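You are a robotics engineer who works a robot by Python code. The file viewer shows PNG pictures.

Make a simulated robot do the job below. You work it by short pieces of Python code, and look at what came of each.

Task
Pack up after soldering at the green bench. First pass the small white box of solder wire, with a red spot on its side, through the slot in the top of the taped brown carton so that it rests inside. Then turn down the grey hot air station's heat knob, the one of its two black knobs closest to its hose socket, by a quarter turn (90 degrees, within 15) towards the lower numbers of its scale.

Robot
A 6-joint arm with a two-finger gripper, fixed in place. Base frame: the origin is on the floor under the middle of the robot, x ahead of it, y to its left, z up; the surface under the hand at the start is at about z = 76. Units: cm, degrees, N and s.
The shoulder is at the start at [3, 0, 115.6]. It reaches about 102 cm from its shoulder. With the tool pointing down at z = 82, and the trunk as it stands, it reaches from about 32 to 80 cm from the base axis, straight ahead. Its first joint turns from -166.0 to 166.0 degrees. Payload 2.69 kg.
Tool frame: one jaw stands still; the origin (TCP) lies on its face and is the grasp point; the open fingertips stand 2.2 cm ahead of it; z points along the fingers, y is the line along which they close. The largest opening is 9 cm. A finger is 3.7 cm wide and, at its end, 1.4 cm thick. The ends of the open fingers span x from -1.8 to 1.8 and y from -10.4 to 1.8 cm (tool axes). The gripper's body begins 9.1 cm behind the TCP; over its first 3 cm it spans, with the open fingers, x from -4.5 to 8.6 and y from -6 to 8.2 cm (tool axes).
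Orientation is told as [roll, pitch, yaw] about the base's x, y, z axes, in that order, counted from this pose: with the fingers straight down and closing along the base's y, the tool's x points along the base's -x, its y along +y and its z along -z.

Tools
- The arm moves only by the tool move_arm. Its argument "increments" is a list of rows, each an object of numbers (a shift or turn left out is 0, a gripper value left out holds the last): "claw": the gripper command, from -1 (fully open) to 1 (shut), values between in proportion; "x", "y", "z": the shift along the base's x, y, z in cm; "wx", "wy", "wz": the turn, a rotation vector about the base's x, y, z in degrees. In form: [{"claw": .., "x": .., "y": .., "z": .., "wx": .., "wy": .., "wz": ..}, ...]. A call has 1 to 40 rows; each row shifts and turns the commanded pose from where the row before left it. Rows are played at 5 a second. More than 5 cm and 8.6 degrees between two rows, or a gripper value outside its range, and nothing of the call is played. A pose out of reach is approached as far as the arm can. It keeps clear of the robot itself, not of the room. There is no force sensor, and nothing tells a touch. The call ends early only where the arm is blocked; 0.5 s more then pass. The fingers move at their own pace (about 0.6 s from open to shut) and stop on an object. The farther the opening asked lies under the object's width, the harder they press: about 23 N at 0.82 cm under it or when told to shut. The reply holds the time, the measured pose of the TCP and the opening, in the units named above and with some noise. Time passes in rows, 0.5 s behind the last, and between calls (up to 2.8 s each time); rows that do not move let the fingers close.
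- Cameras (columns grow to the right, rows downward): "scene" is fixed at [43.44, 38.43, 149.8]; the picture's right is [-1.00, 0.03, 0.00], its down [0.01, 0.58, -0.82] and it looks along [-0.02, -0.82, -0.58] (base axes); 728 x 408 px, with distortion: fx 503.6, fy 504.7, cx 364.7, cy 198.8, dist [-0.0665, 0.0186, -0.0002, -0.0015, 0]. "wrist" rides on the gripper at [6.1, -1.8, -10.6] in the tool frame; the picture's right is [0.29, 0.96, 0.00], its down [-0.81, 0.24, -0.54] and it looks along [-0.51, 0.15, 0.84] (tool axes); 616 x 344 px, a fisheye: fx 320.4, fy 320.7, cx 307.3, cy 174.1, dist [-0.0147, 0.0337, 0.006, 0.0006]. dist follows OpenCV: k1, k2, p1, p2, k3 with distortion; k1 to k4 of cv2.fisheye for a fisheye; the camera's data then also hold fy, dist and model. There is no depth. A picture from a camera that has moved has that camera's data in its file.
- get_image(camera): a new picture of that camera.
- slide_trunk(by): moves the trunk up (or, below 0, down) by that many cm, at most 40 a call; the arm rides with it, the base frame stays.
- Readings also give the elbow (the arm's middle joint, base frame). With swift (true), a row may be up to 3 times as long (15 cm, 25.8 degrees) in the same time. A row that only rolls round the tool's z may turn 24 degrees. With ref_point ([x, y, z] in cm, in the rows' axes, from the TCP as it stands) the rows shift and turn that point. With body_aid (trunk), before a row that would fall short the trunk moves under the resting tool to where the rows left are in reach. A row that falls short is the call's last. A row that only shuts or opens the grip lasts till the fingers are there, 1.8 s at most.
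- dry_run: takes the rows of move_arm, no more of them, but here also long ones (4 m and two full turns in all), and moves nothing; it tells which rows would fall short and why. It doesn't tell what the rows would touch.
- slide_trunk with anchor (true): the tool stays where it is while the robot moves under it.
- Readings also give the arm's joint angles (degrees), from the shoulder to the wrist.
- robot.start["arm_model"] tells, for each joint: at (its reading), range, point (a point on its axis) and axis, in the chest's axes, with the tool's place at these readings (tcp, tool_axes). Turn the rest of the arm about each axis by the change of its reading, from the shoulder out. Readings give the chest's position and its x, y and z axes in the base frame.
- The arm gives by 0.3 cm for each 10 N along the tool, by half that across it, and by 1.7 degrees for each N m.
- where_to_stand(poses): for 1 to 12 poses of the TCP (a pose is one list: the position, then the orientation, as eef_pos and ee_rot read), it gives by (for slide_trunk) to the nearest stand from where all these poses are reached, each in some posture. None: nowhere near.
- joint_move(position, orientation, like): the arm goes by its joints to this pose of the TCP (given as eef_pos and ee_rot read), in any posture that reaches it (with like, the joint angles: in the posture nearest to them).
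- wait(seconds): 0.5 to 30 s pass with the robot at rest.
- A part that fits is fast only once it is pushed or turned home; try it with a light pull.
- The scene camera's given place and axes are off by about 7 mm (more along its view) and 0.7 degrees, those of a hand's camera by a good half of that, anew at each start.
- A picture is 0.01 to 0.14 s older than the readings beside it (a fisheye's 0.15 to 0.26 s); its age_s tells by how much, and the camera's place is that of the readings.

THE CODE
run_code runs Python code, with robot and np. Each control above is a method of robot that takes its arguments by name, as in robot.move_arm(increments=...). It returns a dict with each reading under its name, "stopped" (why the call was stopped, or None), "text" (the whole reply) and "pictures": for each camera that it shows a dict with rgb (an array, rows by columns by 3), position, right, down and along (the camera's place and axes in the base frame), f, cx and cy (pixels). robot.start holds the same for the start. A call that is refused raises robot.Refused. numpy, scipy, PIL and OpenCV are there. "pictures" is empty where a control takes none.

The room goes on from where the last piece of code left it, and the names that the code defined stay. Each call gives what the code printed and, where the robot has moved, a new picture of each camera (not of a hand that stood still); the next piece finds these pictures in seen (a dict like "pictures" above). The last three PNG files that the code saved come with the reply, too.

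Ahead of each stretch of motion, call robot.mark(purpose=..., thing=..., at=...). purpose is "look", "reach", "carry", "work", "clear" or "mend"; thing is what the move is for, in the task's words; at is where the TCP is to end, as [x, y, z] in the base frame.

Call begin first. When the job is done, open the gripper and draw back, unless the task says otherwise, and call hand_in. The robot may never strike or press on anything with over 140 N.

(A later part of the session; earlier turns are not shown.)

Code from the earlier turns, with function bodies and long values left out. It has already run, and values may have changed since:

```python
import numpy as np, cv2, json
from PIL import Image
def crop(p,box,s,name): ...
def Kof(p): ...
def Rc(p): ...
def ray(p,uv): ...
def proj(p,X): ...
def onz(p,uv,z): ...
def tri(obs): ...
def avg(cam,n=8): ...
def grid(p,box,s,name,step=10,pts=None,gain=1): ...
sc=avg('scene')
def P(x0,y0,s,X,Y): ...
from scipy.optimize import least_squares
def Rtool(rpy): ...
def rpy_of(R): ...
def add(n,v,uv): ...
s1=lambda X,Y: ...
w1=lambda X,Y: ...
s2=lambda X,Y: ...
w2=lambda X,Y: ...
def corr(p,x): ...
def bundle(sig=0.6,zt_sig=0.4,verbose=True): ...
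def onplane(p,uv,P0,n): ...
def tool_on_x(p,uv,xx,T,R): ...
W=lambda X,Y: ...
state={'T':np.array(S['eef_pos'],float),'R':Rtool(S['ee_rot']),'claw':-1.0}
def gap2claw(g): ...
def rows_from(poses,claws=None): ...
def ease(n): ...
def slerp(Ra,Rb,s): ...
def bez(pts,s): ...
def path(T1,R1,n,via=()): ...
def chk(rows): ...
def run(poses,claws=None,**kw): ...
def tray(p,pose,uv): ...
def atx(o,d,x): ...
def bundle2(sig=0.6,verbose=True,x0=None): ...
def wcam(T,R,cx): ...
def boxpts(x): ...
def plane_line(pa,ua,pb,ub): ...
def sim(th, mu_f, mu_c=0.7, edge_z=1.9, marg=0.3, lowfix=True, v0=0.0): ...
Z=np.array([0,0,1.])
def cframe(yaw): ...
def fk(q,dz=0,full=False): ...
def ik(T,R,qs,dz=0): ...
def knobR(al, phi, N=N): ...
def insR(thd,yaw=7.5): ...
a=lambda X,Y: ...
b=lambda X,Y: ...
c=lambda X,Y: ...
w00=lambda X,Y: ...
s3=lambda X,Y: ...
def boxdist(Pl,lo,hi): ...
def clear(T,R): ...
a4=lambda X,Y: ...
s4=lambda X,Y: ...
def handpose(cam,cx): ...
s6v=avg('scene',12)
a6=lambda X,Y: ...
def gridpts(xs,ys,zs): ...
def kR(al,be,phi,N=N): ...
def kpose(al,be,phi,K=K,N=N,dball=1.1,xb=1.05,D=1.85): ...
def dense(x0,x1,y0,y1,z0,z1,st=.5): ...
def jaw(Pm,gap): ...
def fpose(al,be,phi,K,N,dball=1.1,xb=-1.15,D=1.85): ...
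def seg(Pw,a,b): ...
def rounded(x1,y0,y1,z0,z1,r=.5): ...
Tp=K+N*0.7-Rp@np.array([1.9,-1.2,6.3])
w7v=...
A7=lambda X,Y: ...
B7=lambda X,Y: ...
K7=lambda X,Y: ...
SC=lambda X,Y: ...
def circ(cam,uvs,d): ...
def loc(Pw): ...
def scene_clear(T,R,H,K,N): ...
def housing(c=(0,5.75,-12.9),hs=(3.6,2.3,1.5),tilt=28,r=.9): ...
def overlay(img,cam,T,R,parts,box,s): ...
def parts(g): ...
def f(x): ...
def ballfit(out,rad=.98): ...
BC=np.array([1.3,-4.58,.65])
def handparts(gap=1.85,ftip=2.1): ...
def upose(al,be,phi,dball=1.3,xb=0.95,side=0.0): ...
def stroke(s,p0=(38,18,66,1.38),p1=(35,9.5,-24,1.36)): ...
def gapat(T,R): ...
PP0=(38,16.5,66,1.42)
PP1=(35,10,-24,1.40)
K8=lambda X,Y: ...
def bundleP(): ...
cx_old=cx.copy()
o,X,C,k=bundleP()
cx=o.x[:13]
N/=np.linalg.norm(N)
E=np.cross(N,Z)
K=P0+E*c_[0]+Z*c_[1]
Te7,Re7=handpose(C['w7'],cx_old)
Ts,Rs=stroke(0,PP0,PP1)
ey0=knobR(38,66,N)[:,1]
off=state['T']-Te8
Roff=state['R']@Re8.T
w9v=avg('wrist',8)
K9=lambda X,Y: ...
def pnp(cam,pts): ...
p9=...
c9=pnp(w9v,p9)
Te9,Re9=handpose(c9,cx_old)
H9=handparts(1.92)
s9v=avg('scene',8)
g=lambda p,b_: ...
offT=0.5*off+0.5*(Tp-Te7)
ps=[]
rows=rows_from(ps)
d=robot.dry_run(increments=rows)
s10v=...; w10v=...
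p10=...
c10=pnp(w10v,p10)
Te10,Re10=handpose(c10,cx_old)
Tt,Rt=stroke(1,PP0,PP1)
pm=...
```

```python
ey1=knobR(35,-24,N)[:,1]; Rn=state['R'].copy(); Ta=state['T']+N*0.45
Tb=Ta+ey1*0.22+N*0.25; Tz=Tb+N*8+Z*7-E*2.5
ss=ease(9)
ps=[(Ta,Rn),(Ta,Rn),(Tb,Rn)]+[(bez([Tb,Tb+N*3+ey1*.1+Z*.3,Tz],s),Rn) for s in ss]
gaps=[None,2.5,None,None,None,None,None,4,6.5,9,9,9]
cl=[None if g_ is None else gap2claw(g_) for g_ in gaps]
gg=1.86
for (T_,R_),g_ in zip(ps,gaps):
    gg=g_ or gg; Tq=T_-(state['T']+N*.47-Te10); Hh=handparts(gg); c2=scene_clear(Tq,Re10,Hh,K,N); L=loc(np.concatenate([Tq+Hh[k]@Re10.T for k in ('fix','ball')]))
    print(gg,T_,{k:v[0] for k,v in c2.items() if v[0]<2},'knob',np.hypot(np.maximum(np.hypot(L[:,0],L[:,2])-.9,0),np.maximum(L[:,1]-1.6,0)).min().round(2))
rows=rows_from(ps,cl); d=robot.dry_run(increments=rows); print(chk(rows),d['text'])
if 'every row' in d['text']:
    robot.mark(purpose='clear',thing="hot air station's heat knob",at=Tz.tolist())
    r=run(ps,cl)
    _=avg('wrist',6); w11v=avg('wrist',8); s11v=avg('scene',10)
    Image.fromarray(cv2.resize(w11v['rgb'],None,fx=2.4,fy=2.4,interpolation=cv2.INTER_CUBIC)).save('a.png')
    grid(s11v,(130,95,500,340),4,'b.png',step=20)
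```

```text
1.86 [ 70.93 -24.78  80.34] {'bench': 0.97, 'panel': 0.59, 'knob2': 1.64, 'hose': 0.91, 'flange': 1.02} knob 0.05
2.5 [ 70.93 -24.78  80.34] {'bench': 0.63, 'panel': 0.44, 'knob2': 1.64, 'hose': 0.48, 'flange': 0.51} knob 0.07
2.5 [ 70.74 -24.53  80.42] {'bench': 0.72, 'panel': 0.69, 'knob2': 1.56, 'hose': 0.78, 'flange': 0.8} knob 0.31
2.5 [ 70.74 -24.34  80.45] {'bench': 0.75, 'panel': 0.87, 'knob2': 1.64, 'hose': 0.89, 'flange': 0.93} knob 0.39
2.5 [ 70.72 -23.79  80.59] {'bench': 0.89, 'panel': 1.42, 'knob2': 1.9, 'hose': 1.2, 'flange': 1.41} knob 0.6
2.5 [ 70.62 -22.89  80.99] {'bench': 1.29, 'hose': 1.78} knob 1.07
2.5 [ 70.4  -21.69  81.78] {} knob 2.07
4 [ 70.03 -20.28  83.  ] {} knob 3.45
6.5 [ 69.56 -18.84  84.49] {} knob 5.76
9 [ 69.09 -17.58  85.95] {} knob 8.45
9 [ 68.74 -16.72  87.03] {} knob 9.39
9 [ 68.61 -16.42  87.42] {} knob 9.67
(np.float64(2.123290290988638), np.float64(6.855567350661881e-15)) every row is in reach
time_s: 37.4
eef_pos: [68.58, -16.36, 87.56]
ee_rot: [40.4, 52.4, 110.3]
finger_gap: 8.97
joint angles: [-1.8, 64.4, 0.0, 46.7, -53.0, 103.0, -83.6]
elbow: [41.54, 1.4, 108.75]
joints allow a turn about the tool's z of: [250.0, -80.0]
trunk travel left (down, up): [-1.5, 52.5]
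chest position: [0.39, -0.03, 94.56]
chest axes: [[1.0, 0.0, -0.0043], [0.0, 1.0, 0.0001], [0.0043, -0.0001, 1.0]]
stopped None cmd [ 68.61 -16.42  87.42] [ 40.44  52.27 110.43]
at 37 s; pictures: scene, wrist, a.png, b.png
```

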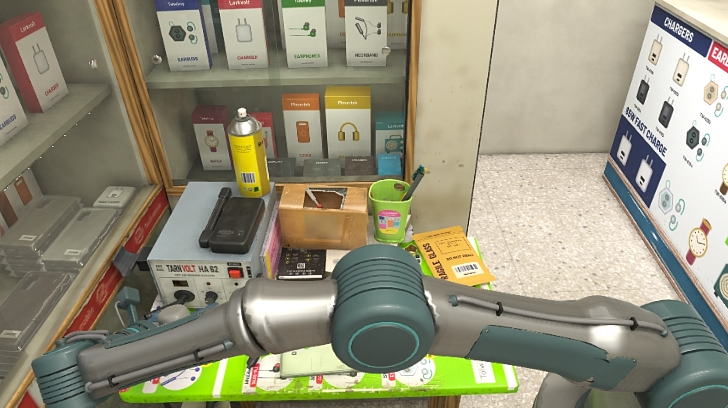

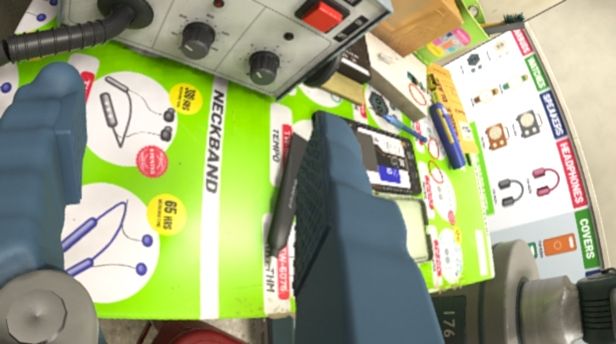

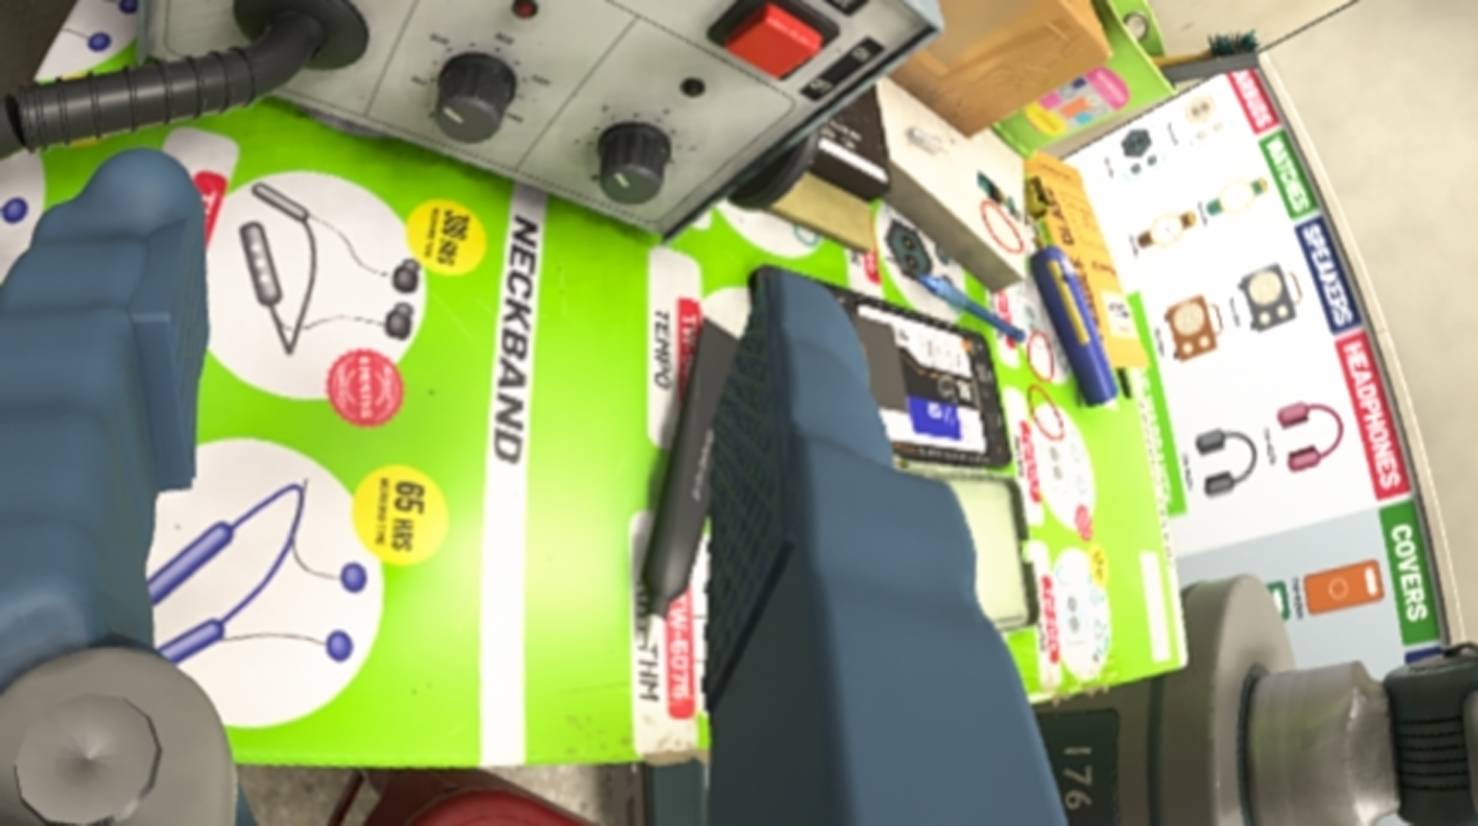

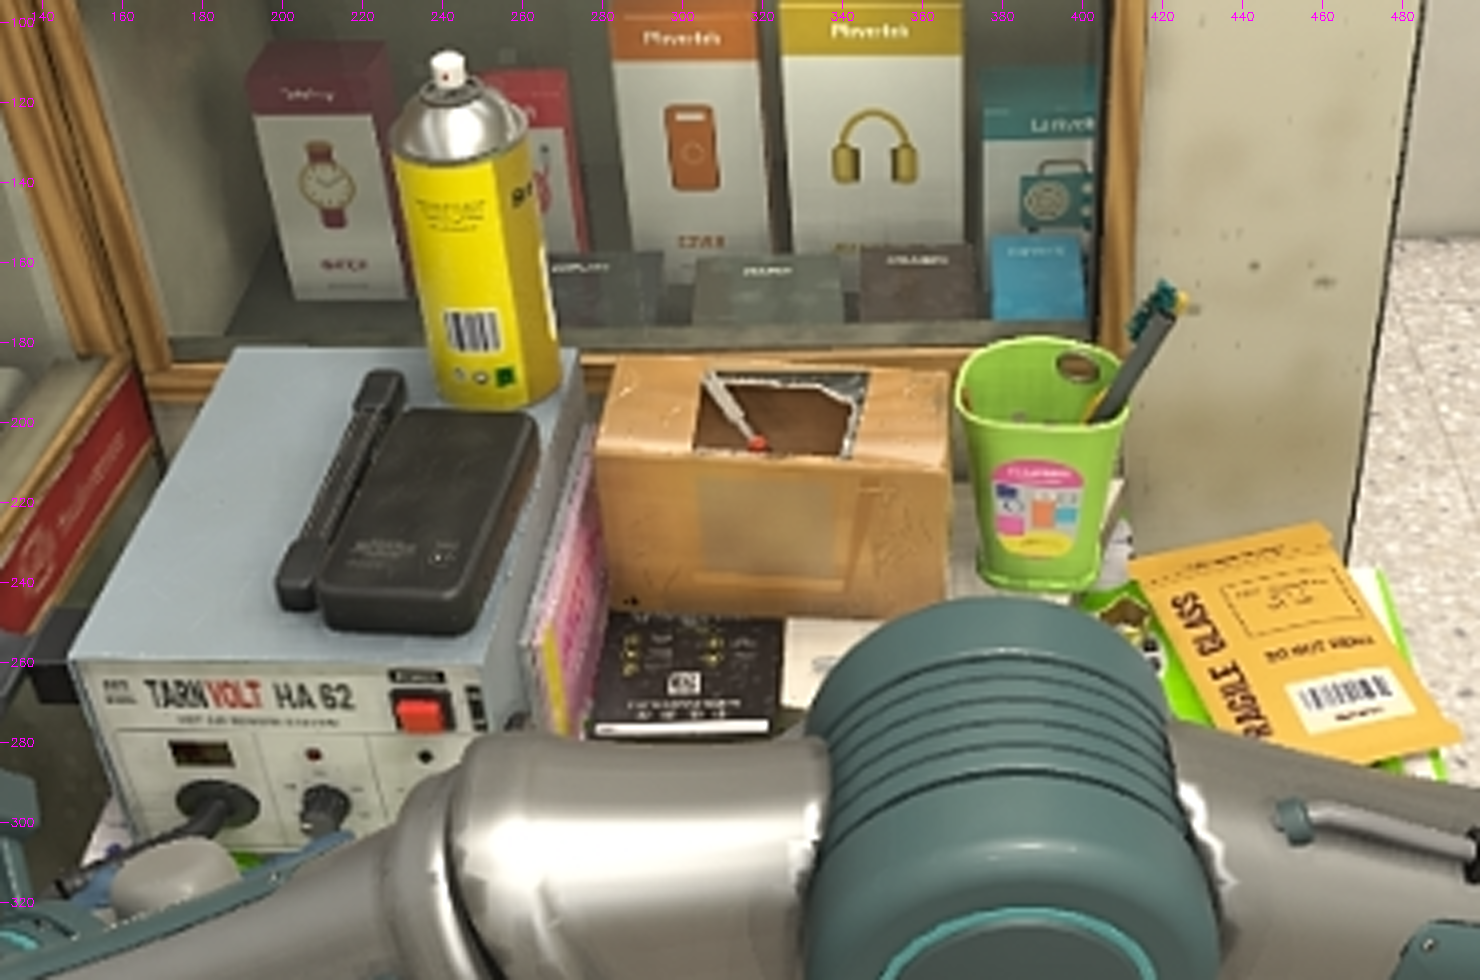

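```python
c11=corr(w11v,cx)
def rect(img,cam,cen,d,half=1.3,n=390):
    u=np.linspace(-half,half,n); Xg,Yg=np.meshgrid(u,u); Pw=cen+N*d-Xg.reshape(-1,1)*E-Yg.reshape(-1,1)*Z
    uv=proj(cam,Pw).astype(np.float32).reshape(n,n,2); return cv2.remap(img['rgb'],uv[...,0],uv[...,1],cv2.INTER_CUBIC)
def ang(im):
    gi=im.astype(float).mean(2); n=len(gi); Yg,Xg=np.mgrid[:n,:n]; m=np.hypot(Xg-n/2,Yg-n/2)<n*.33
    lo=np.median(gi[m]); hi=gi[m].max(); w=np.clip(gi-(lo+hi)/2,0,None)*m
    cxx,cy=(w*Xg).sum()/w.sum(),(w*Yg).sum()/w.sum(); Cv=np.cov(np.c_[Xg.ravel(),Yg.ravel()].T,aweights=w.ravel()); v=np.linalg.eigh(Cv)[1][:,1]
    if v@[cxx-n/2,cy-n/2]<0: v=-v
    return round(np.degrees(np.arctan2(v[0],-v[1])),1),round(np.degrees(np.arctan2(cxx-n/2,n/2-cy)),1)
K2=K-E*5.25; rowsI=[]
for cen,d_ in ((K,1.73),(K2,1.8)):
    ims=[rect(w_,c_,cen,d_) for w_,c_ in ((w7v,C['w7']),(w9v,c9),(w10v,c10),(w11v,c11))]; print([ang(i) for i in ims]); rowsI.append(np.hstack(ims))
Image.fromarray((255*(np.vstack(rowsI)/255.)**.7).astype(np.uint8)).save('a.png')
for nm,b_ in (('station',(150,200,225,280)),('carton',(280,185,365,240)),('can',(228,105,268,190)),('cup',(370,165,425,235))):
    wm=np.eye(2,3,dtype=np.float32); cv2.findTransformECC(g(sc,b_),g(s11v,b_),wm,cv2.MOTION_TRANSLATION); print(nm,wm[:,2])
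```

```text
[(np.float64(44.5), np.float64(27.1)), (np.float64(44.6), np.float64(10.7)), (np.float64(-80.9), np.float64(-38.0)), (np.float64(-66.3), np.float64(-69.2))]
[(np.float64(-53.7), np.float64(-89.6)), (np.float64(-75.2), np.float64(-62.9)), (np.float64(-71.9), np.float64(-57.4)), (np.float64(-1.5), np.float64(-69.8))]
station [ 0.06 -0.04]
carton [-0.05 -0.03]
can [ 0.02 -0.01]
cup [ 0.1  -0.12]
at 37 s; pictures: a.png
```

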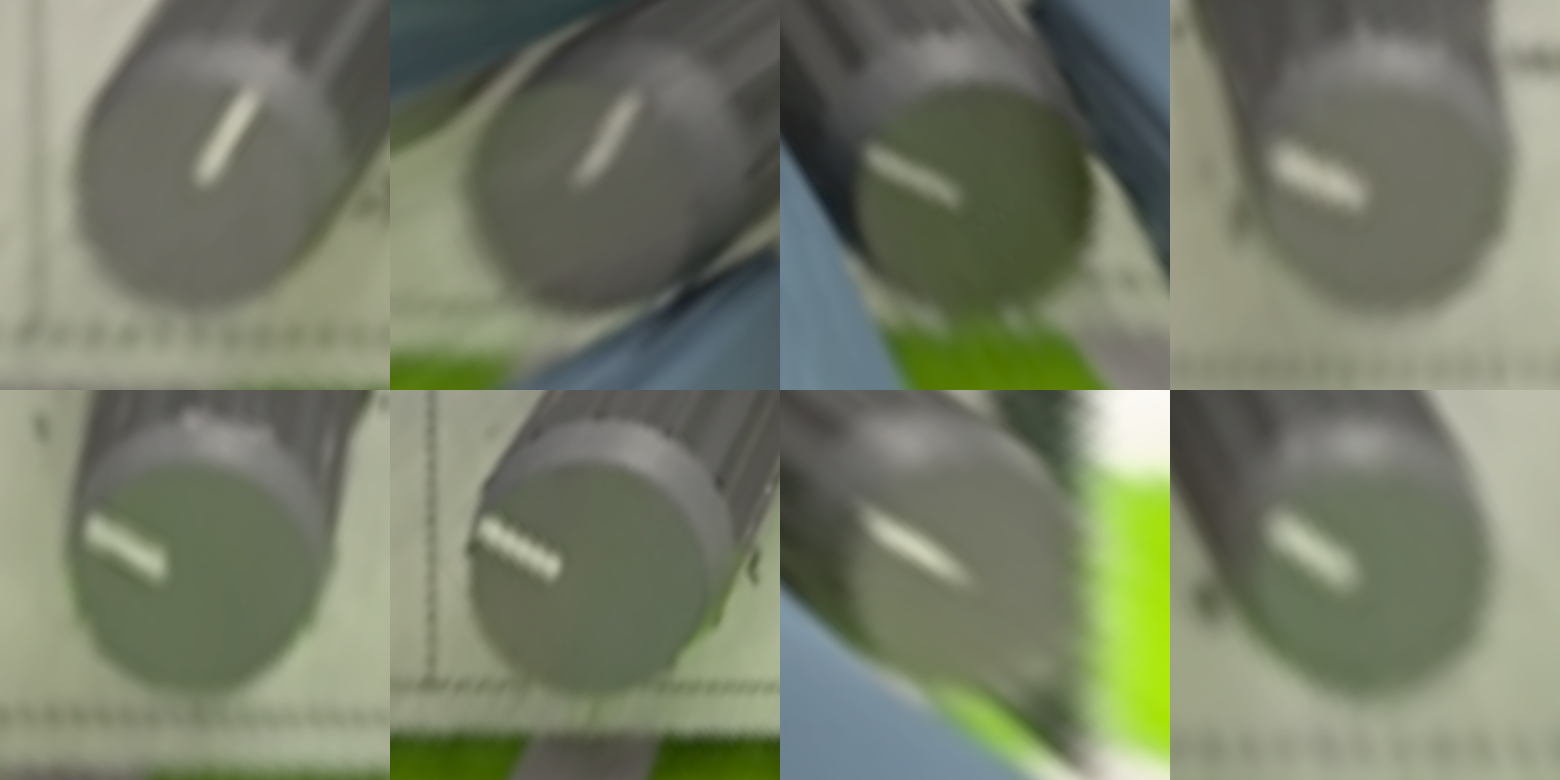

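Request:
hand_in()

```text
Handed in.
```

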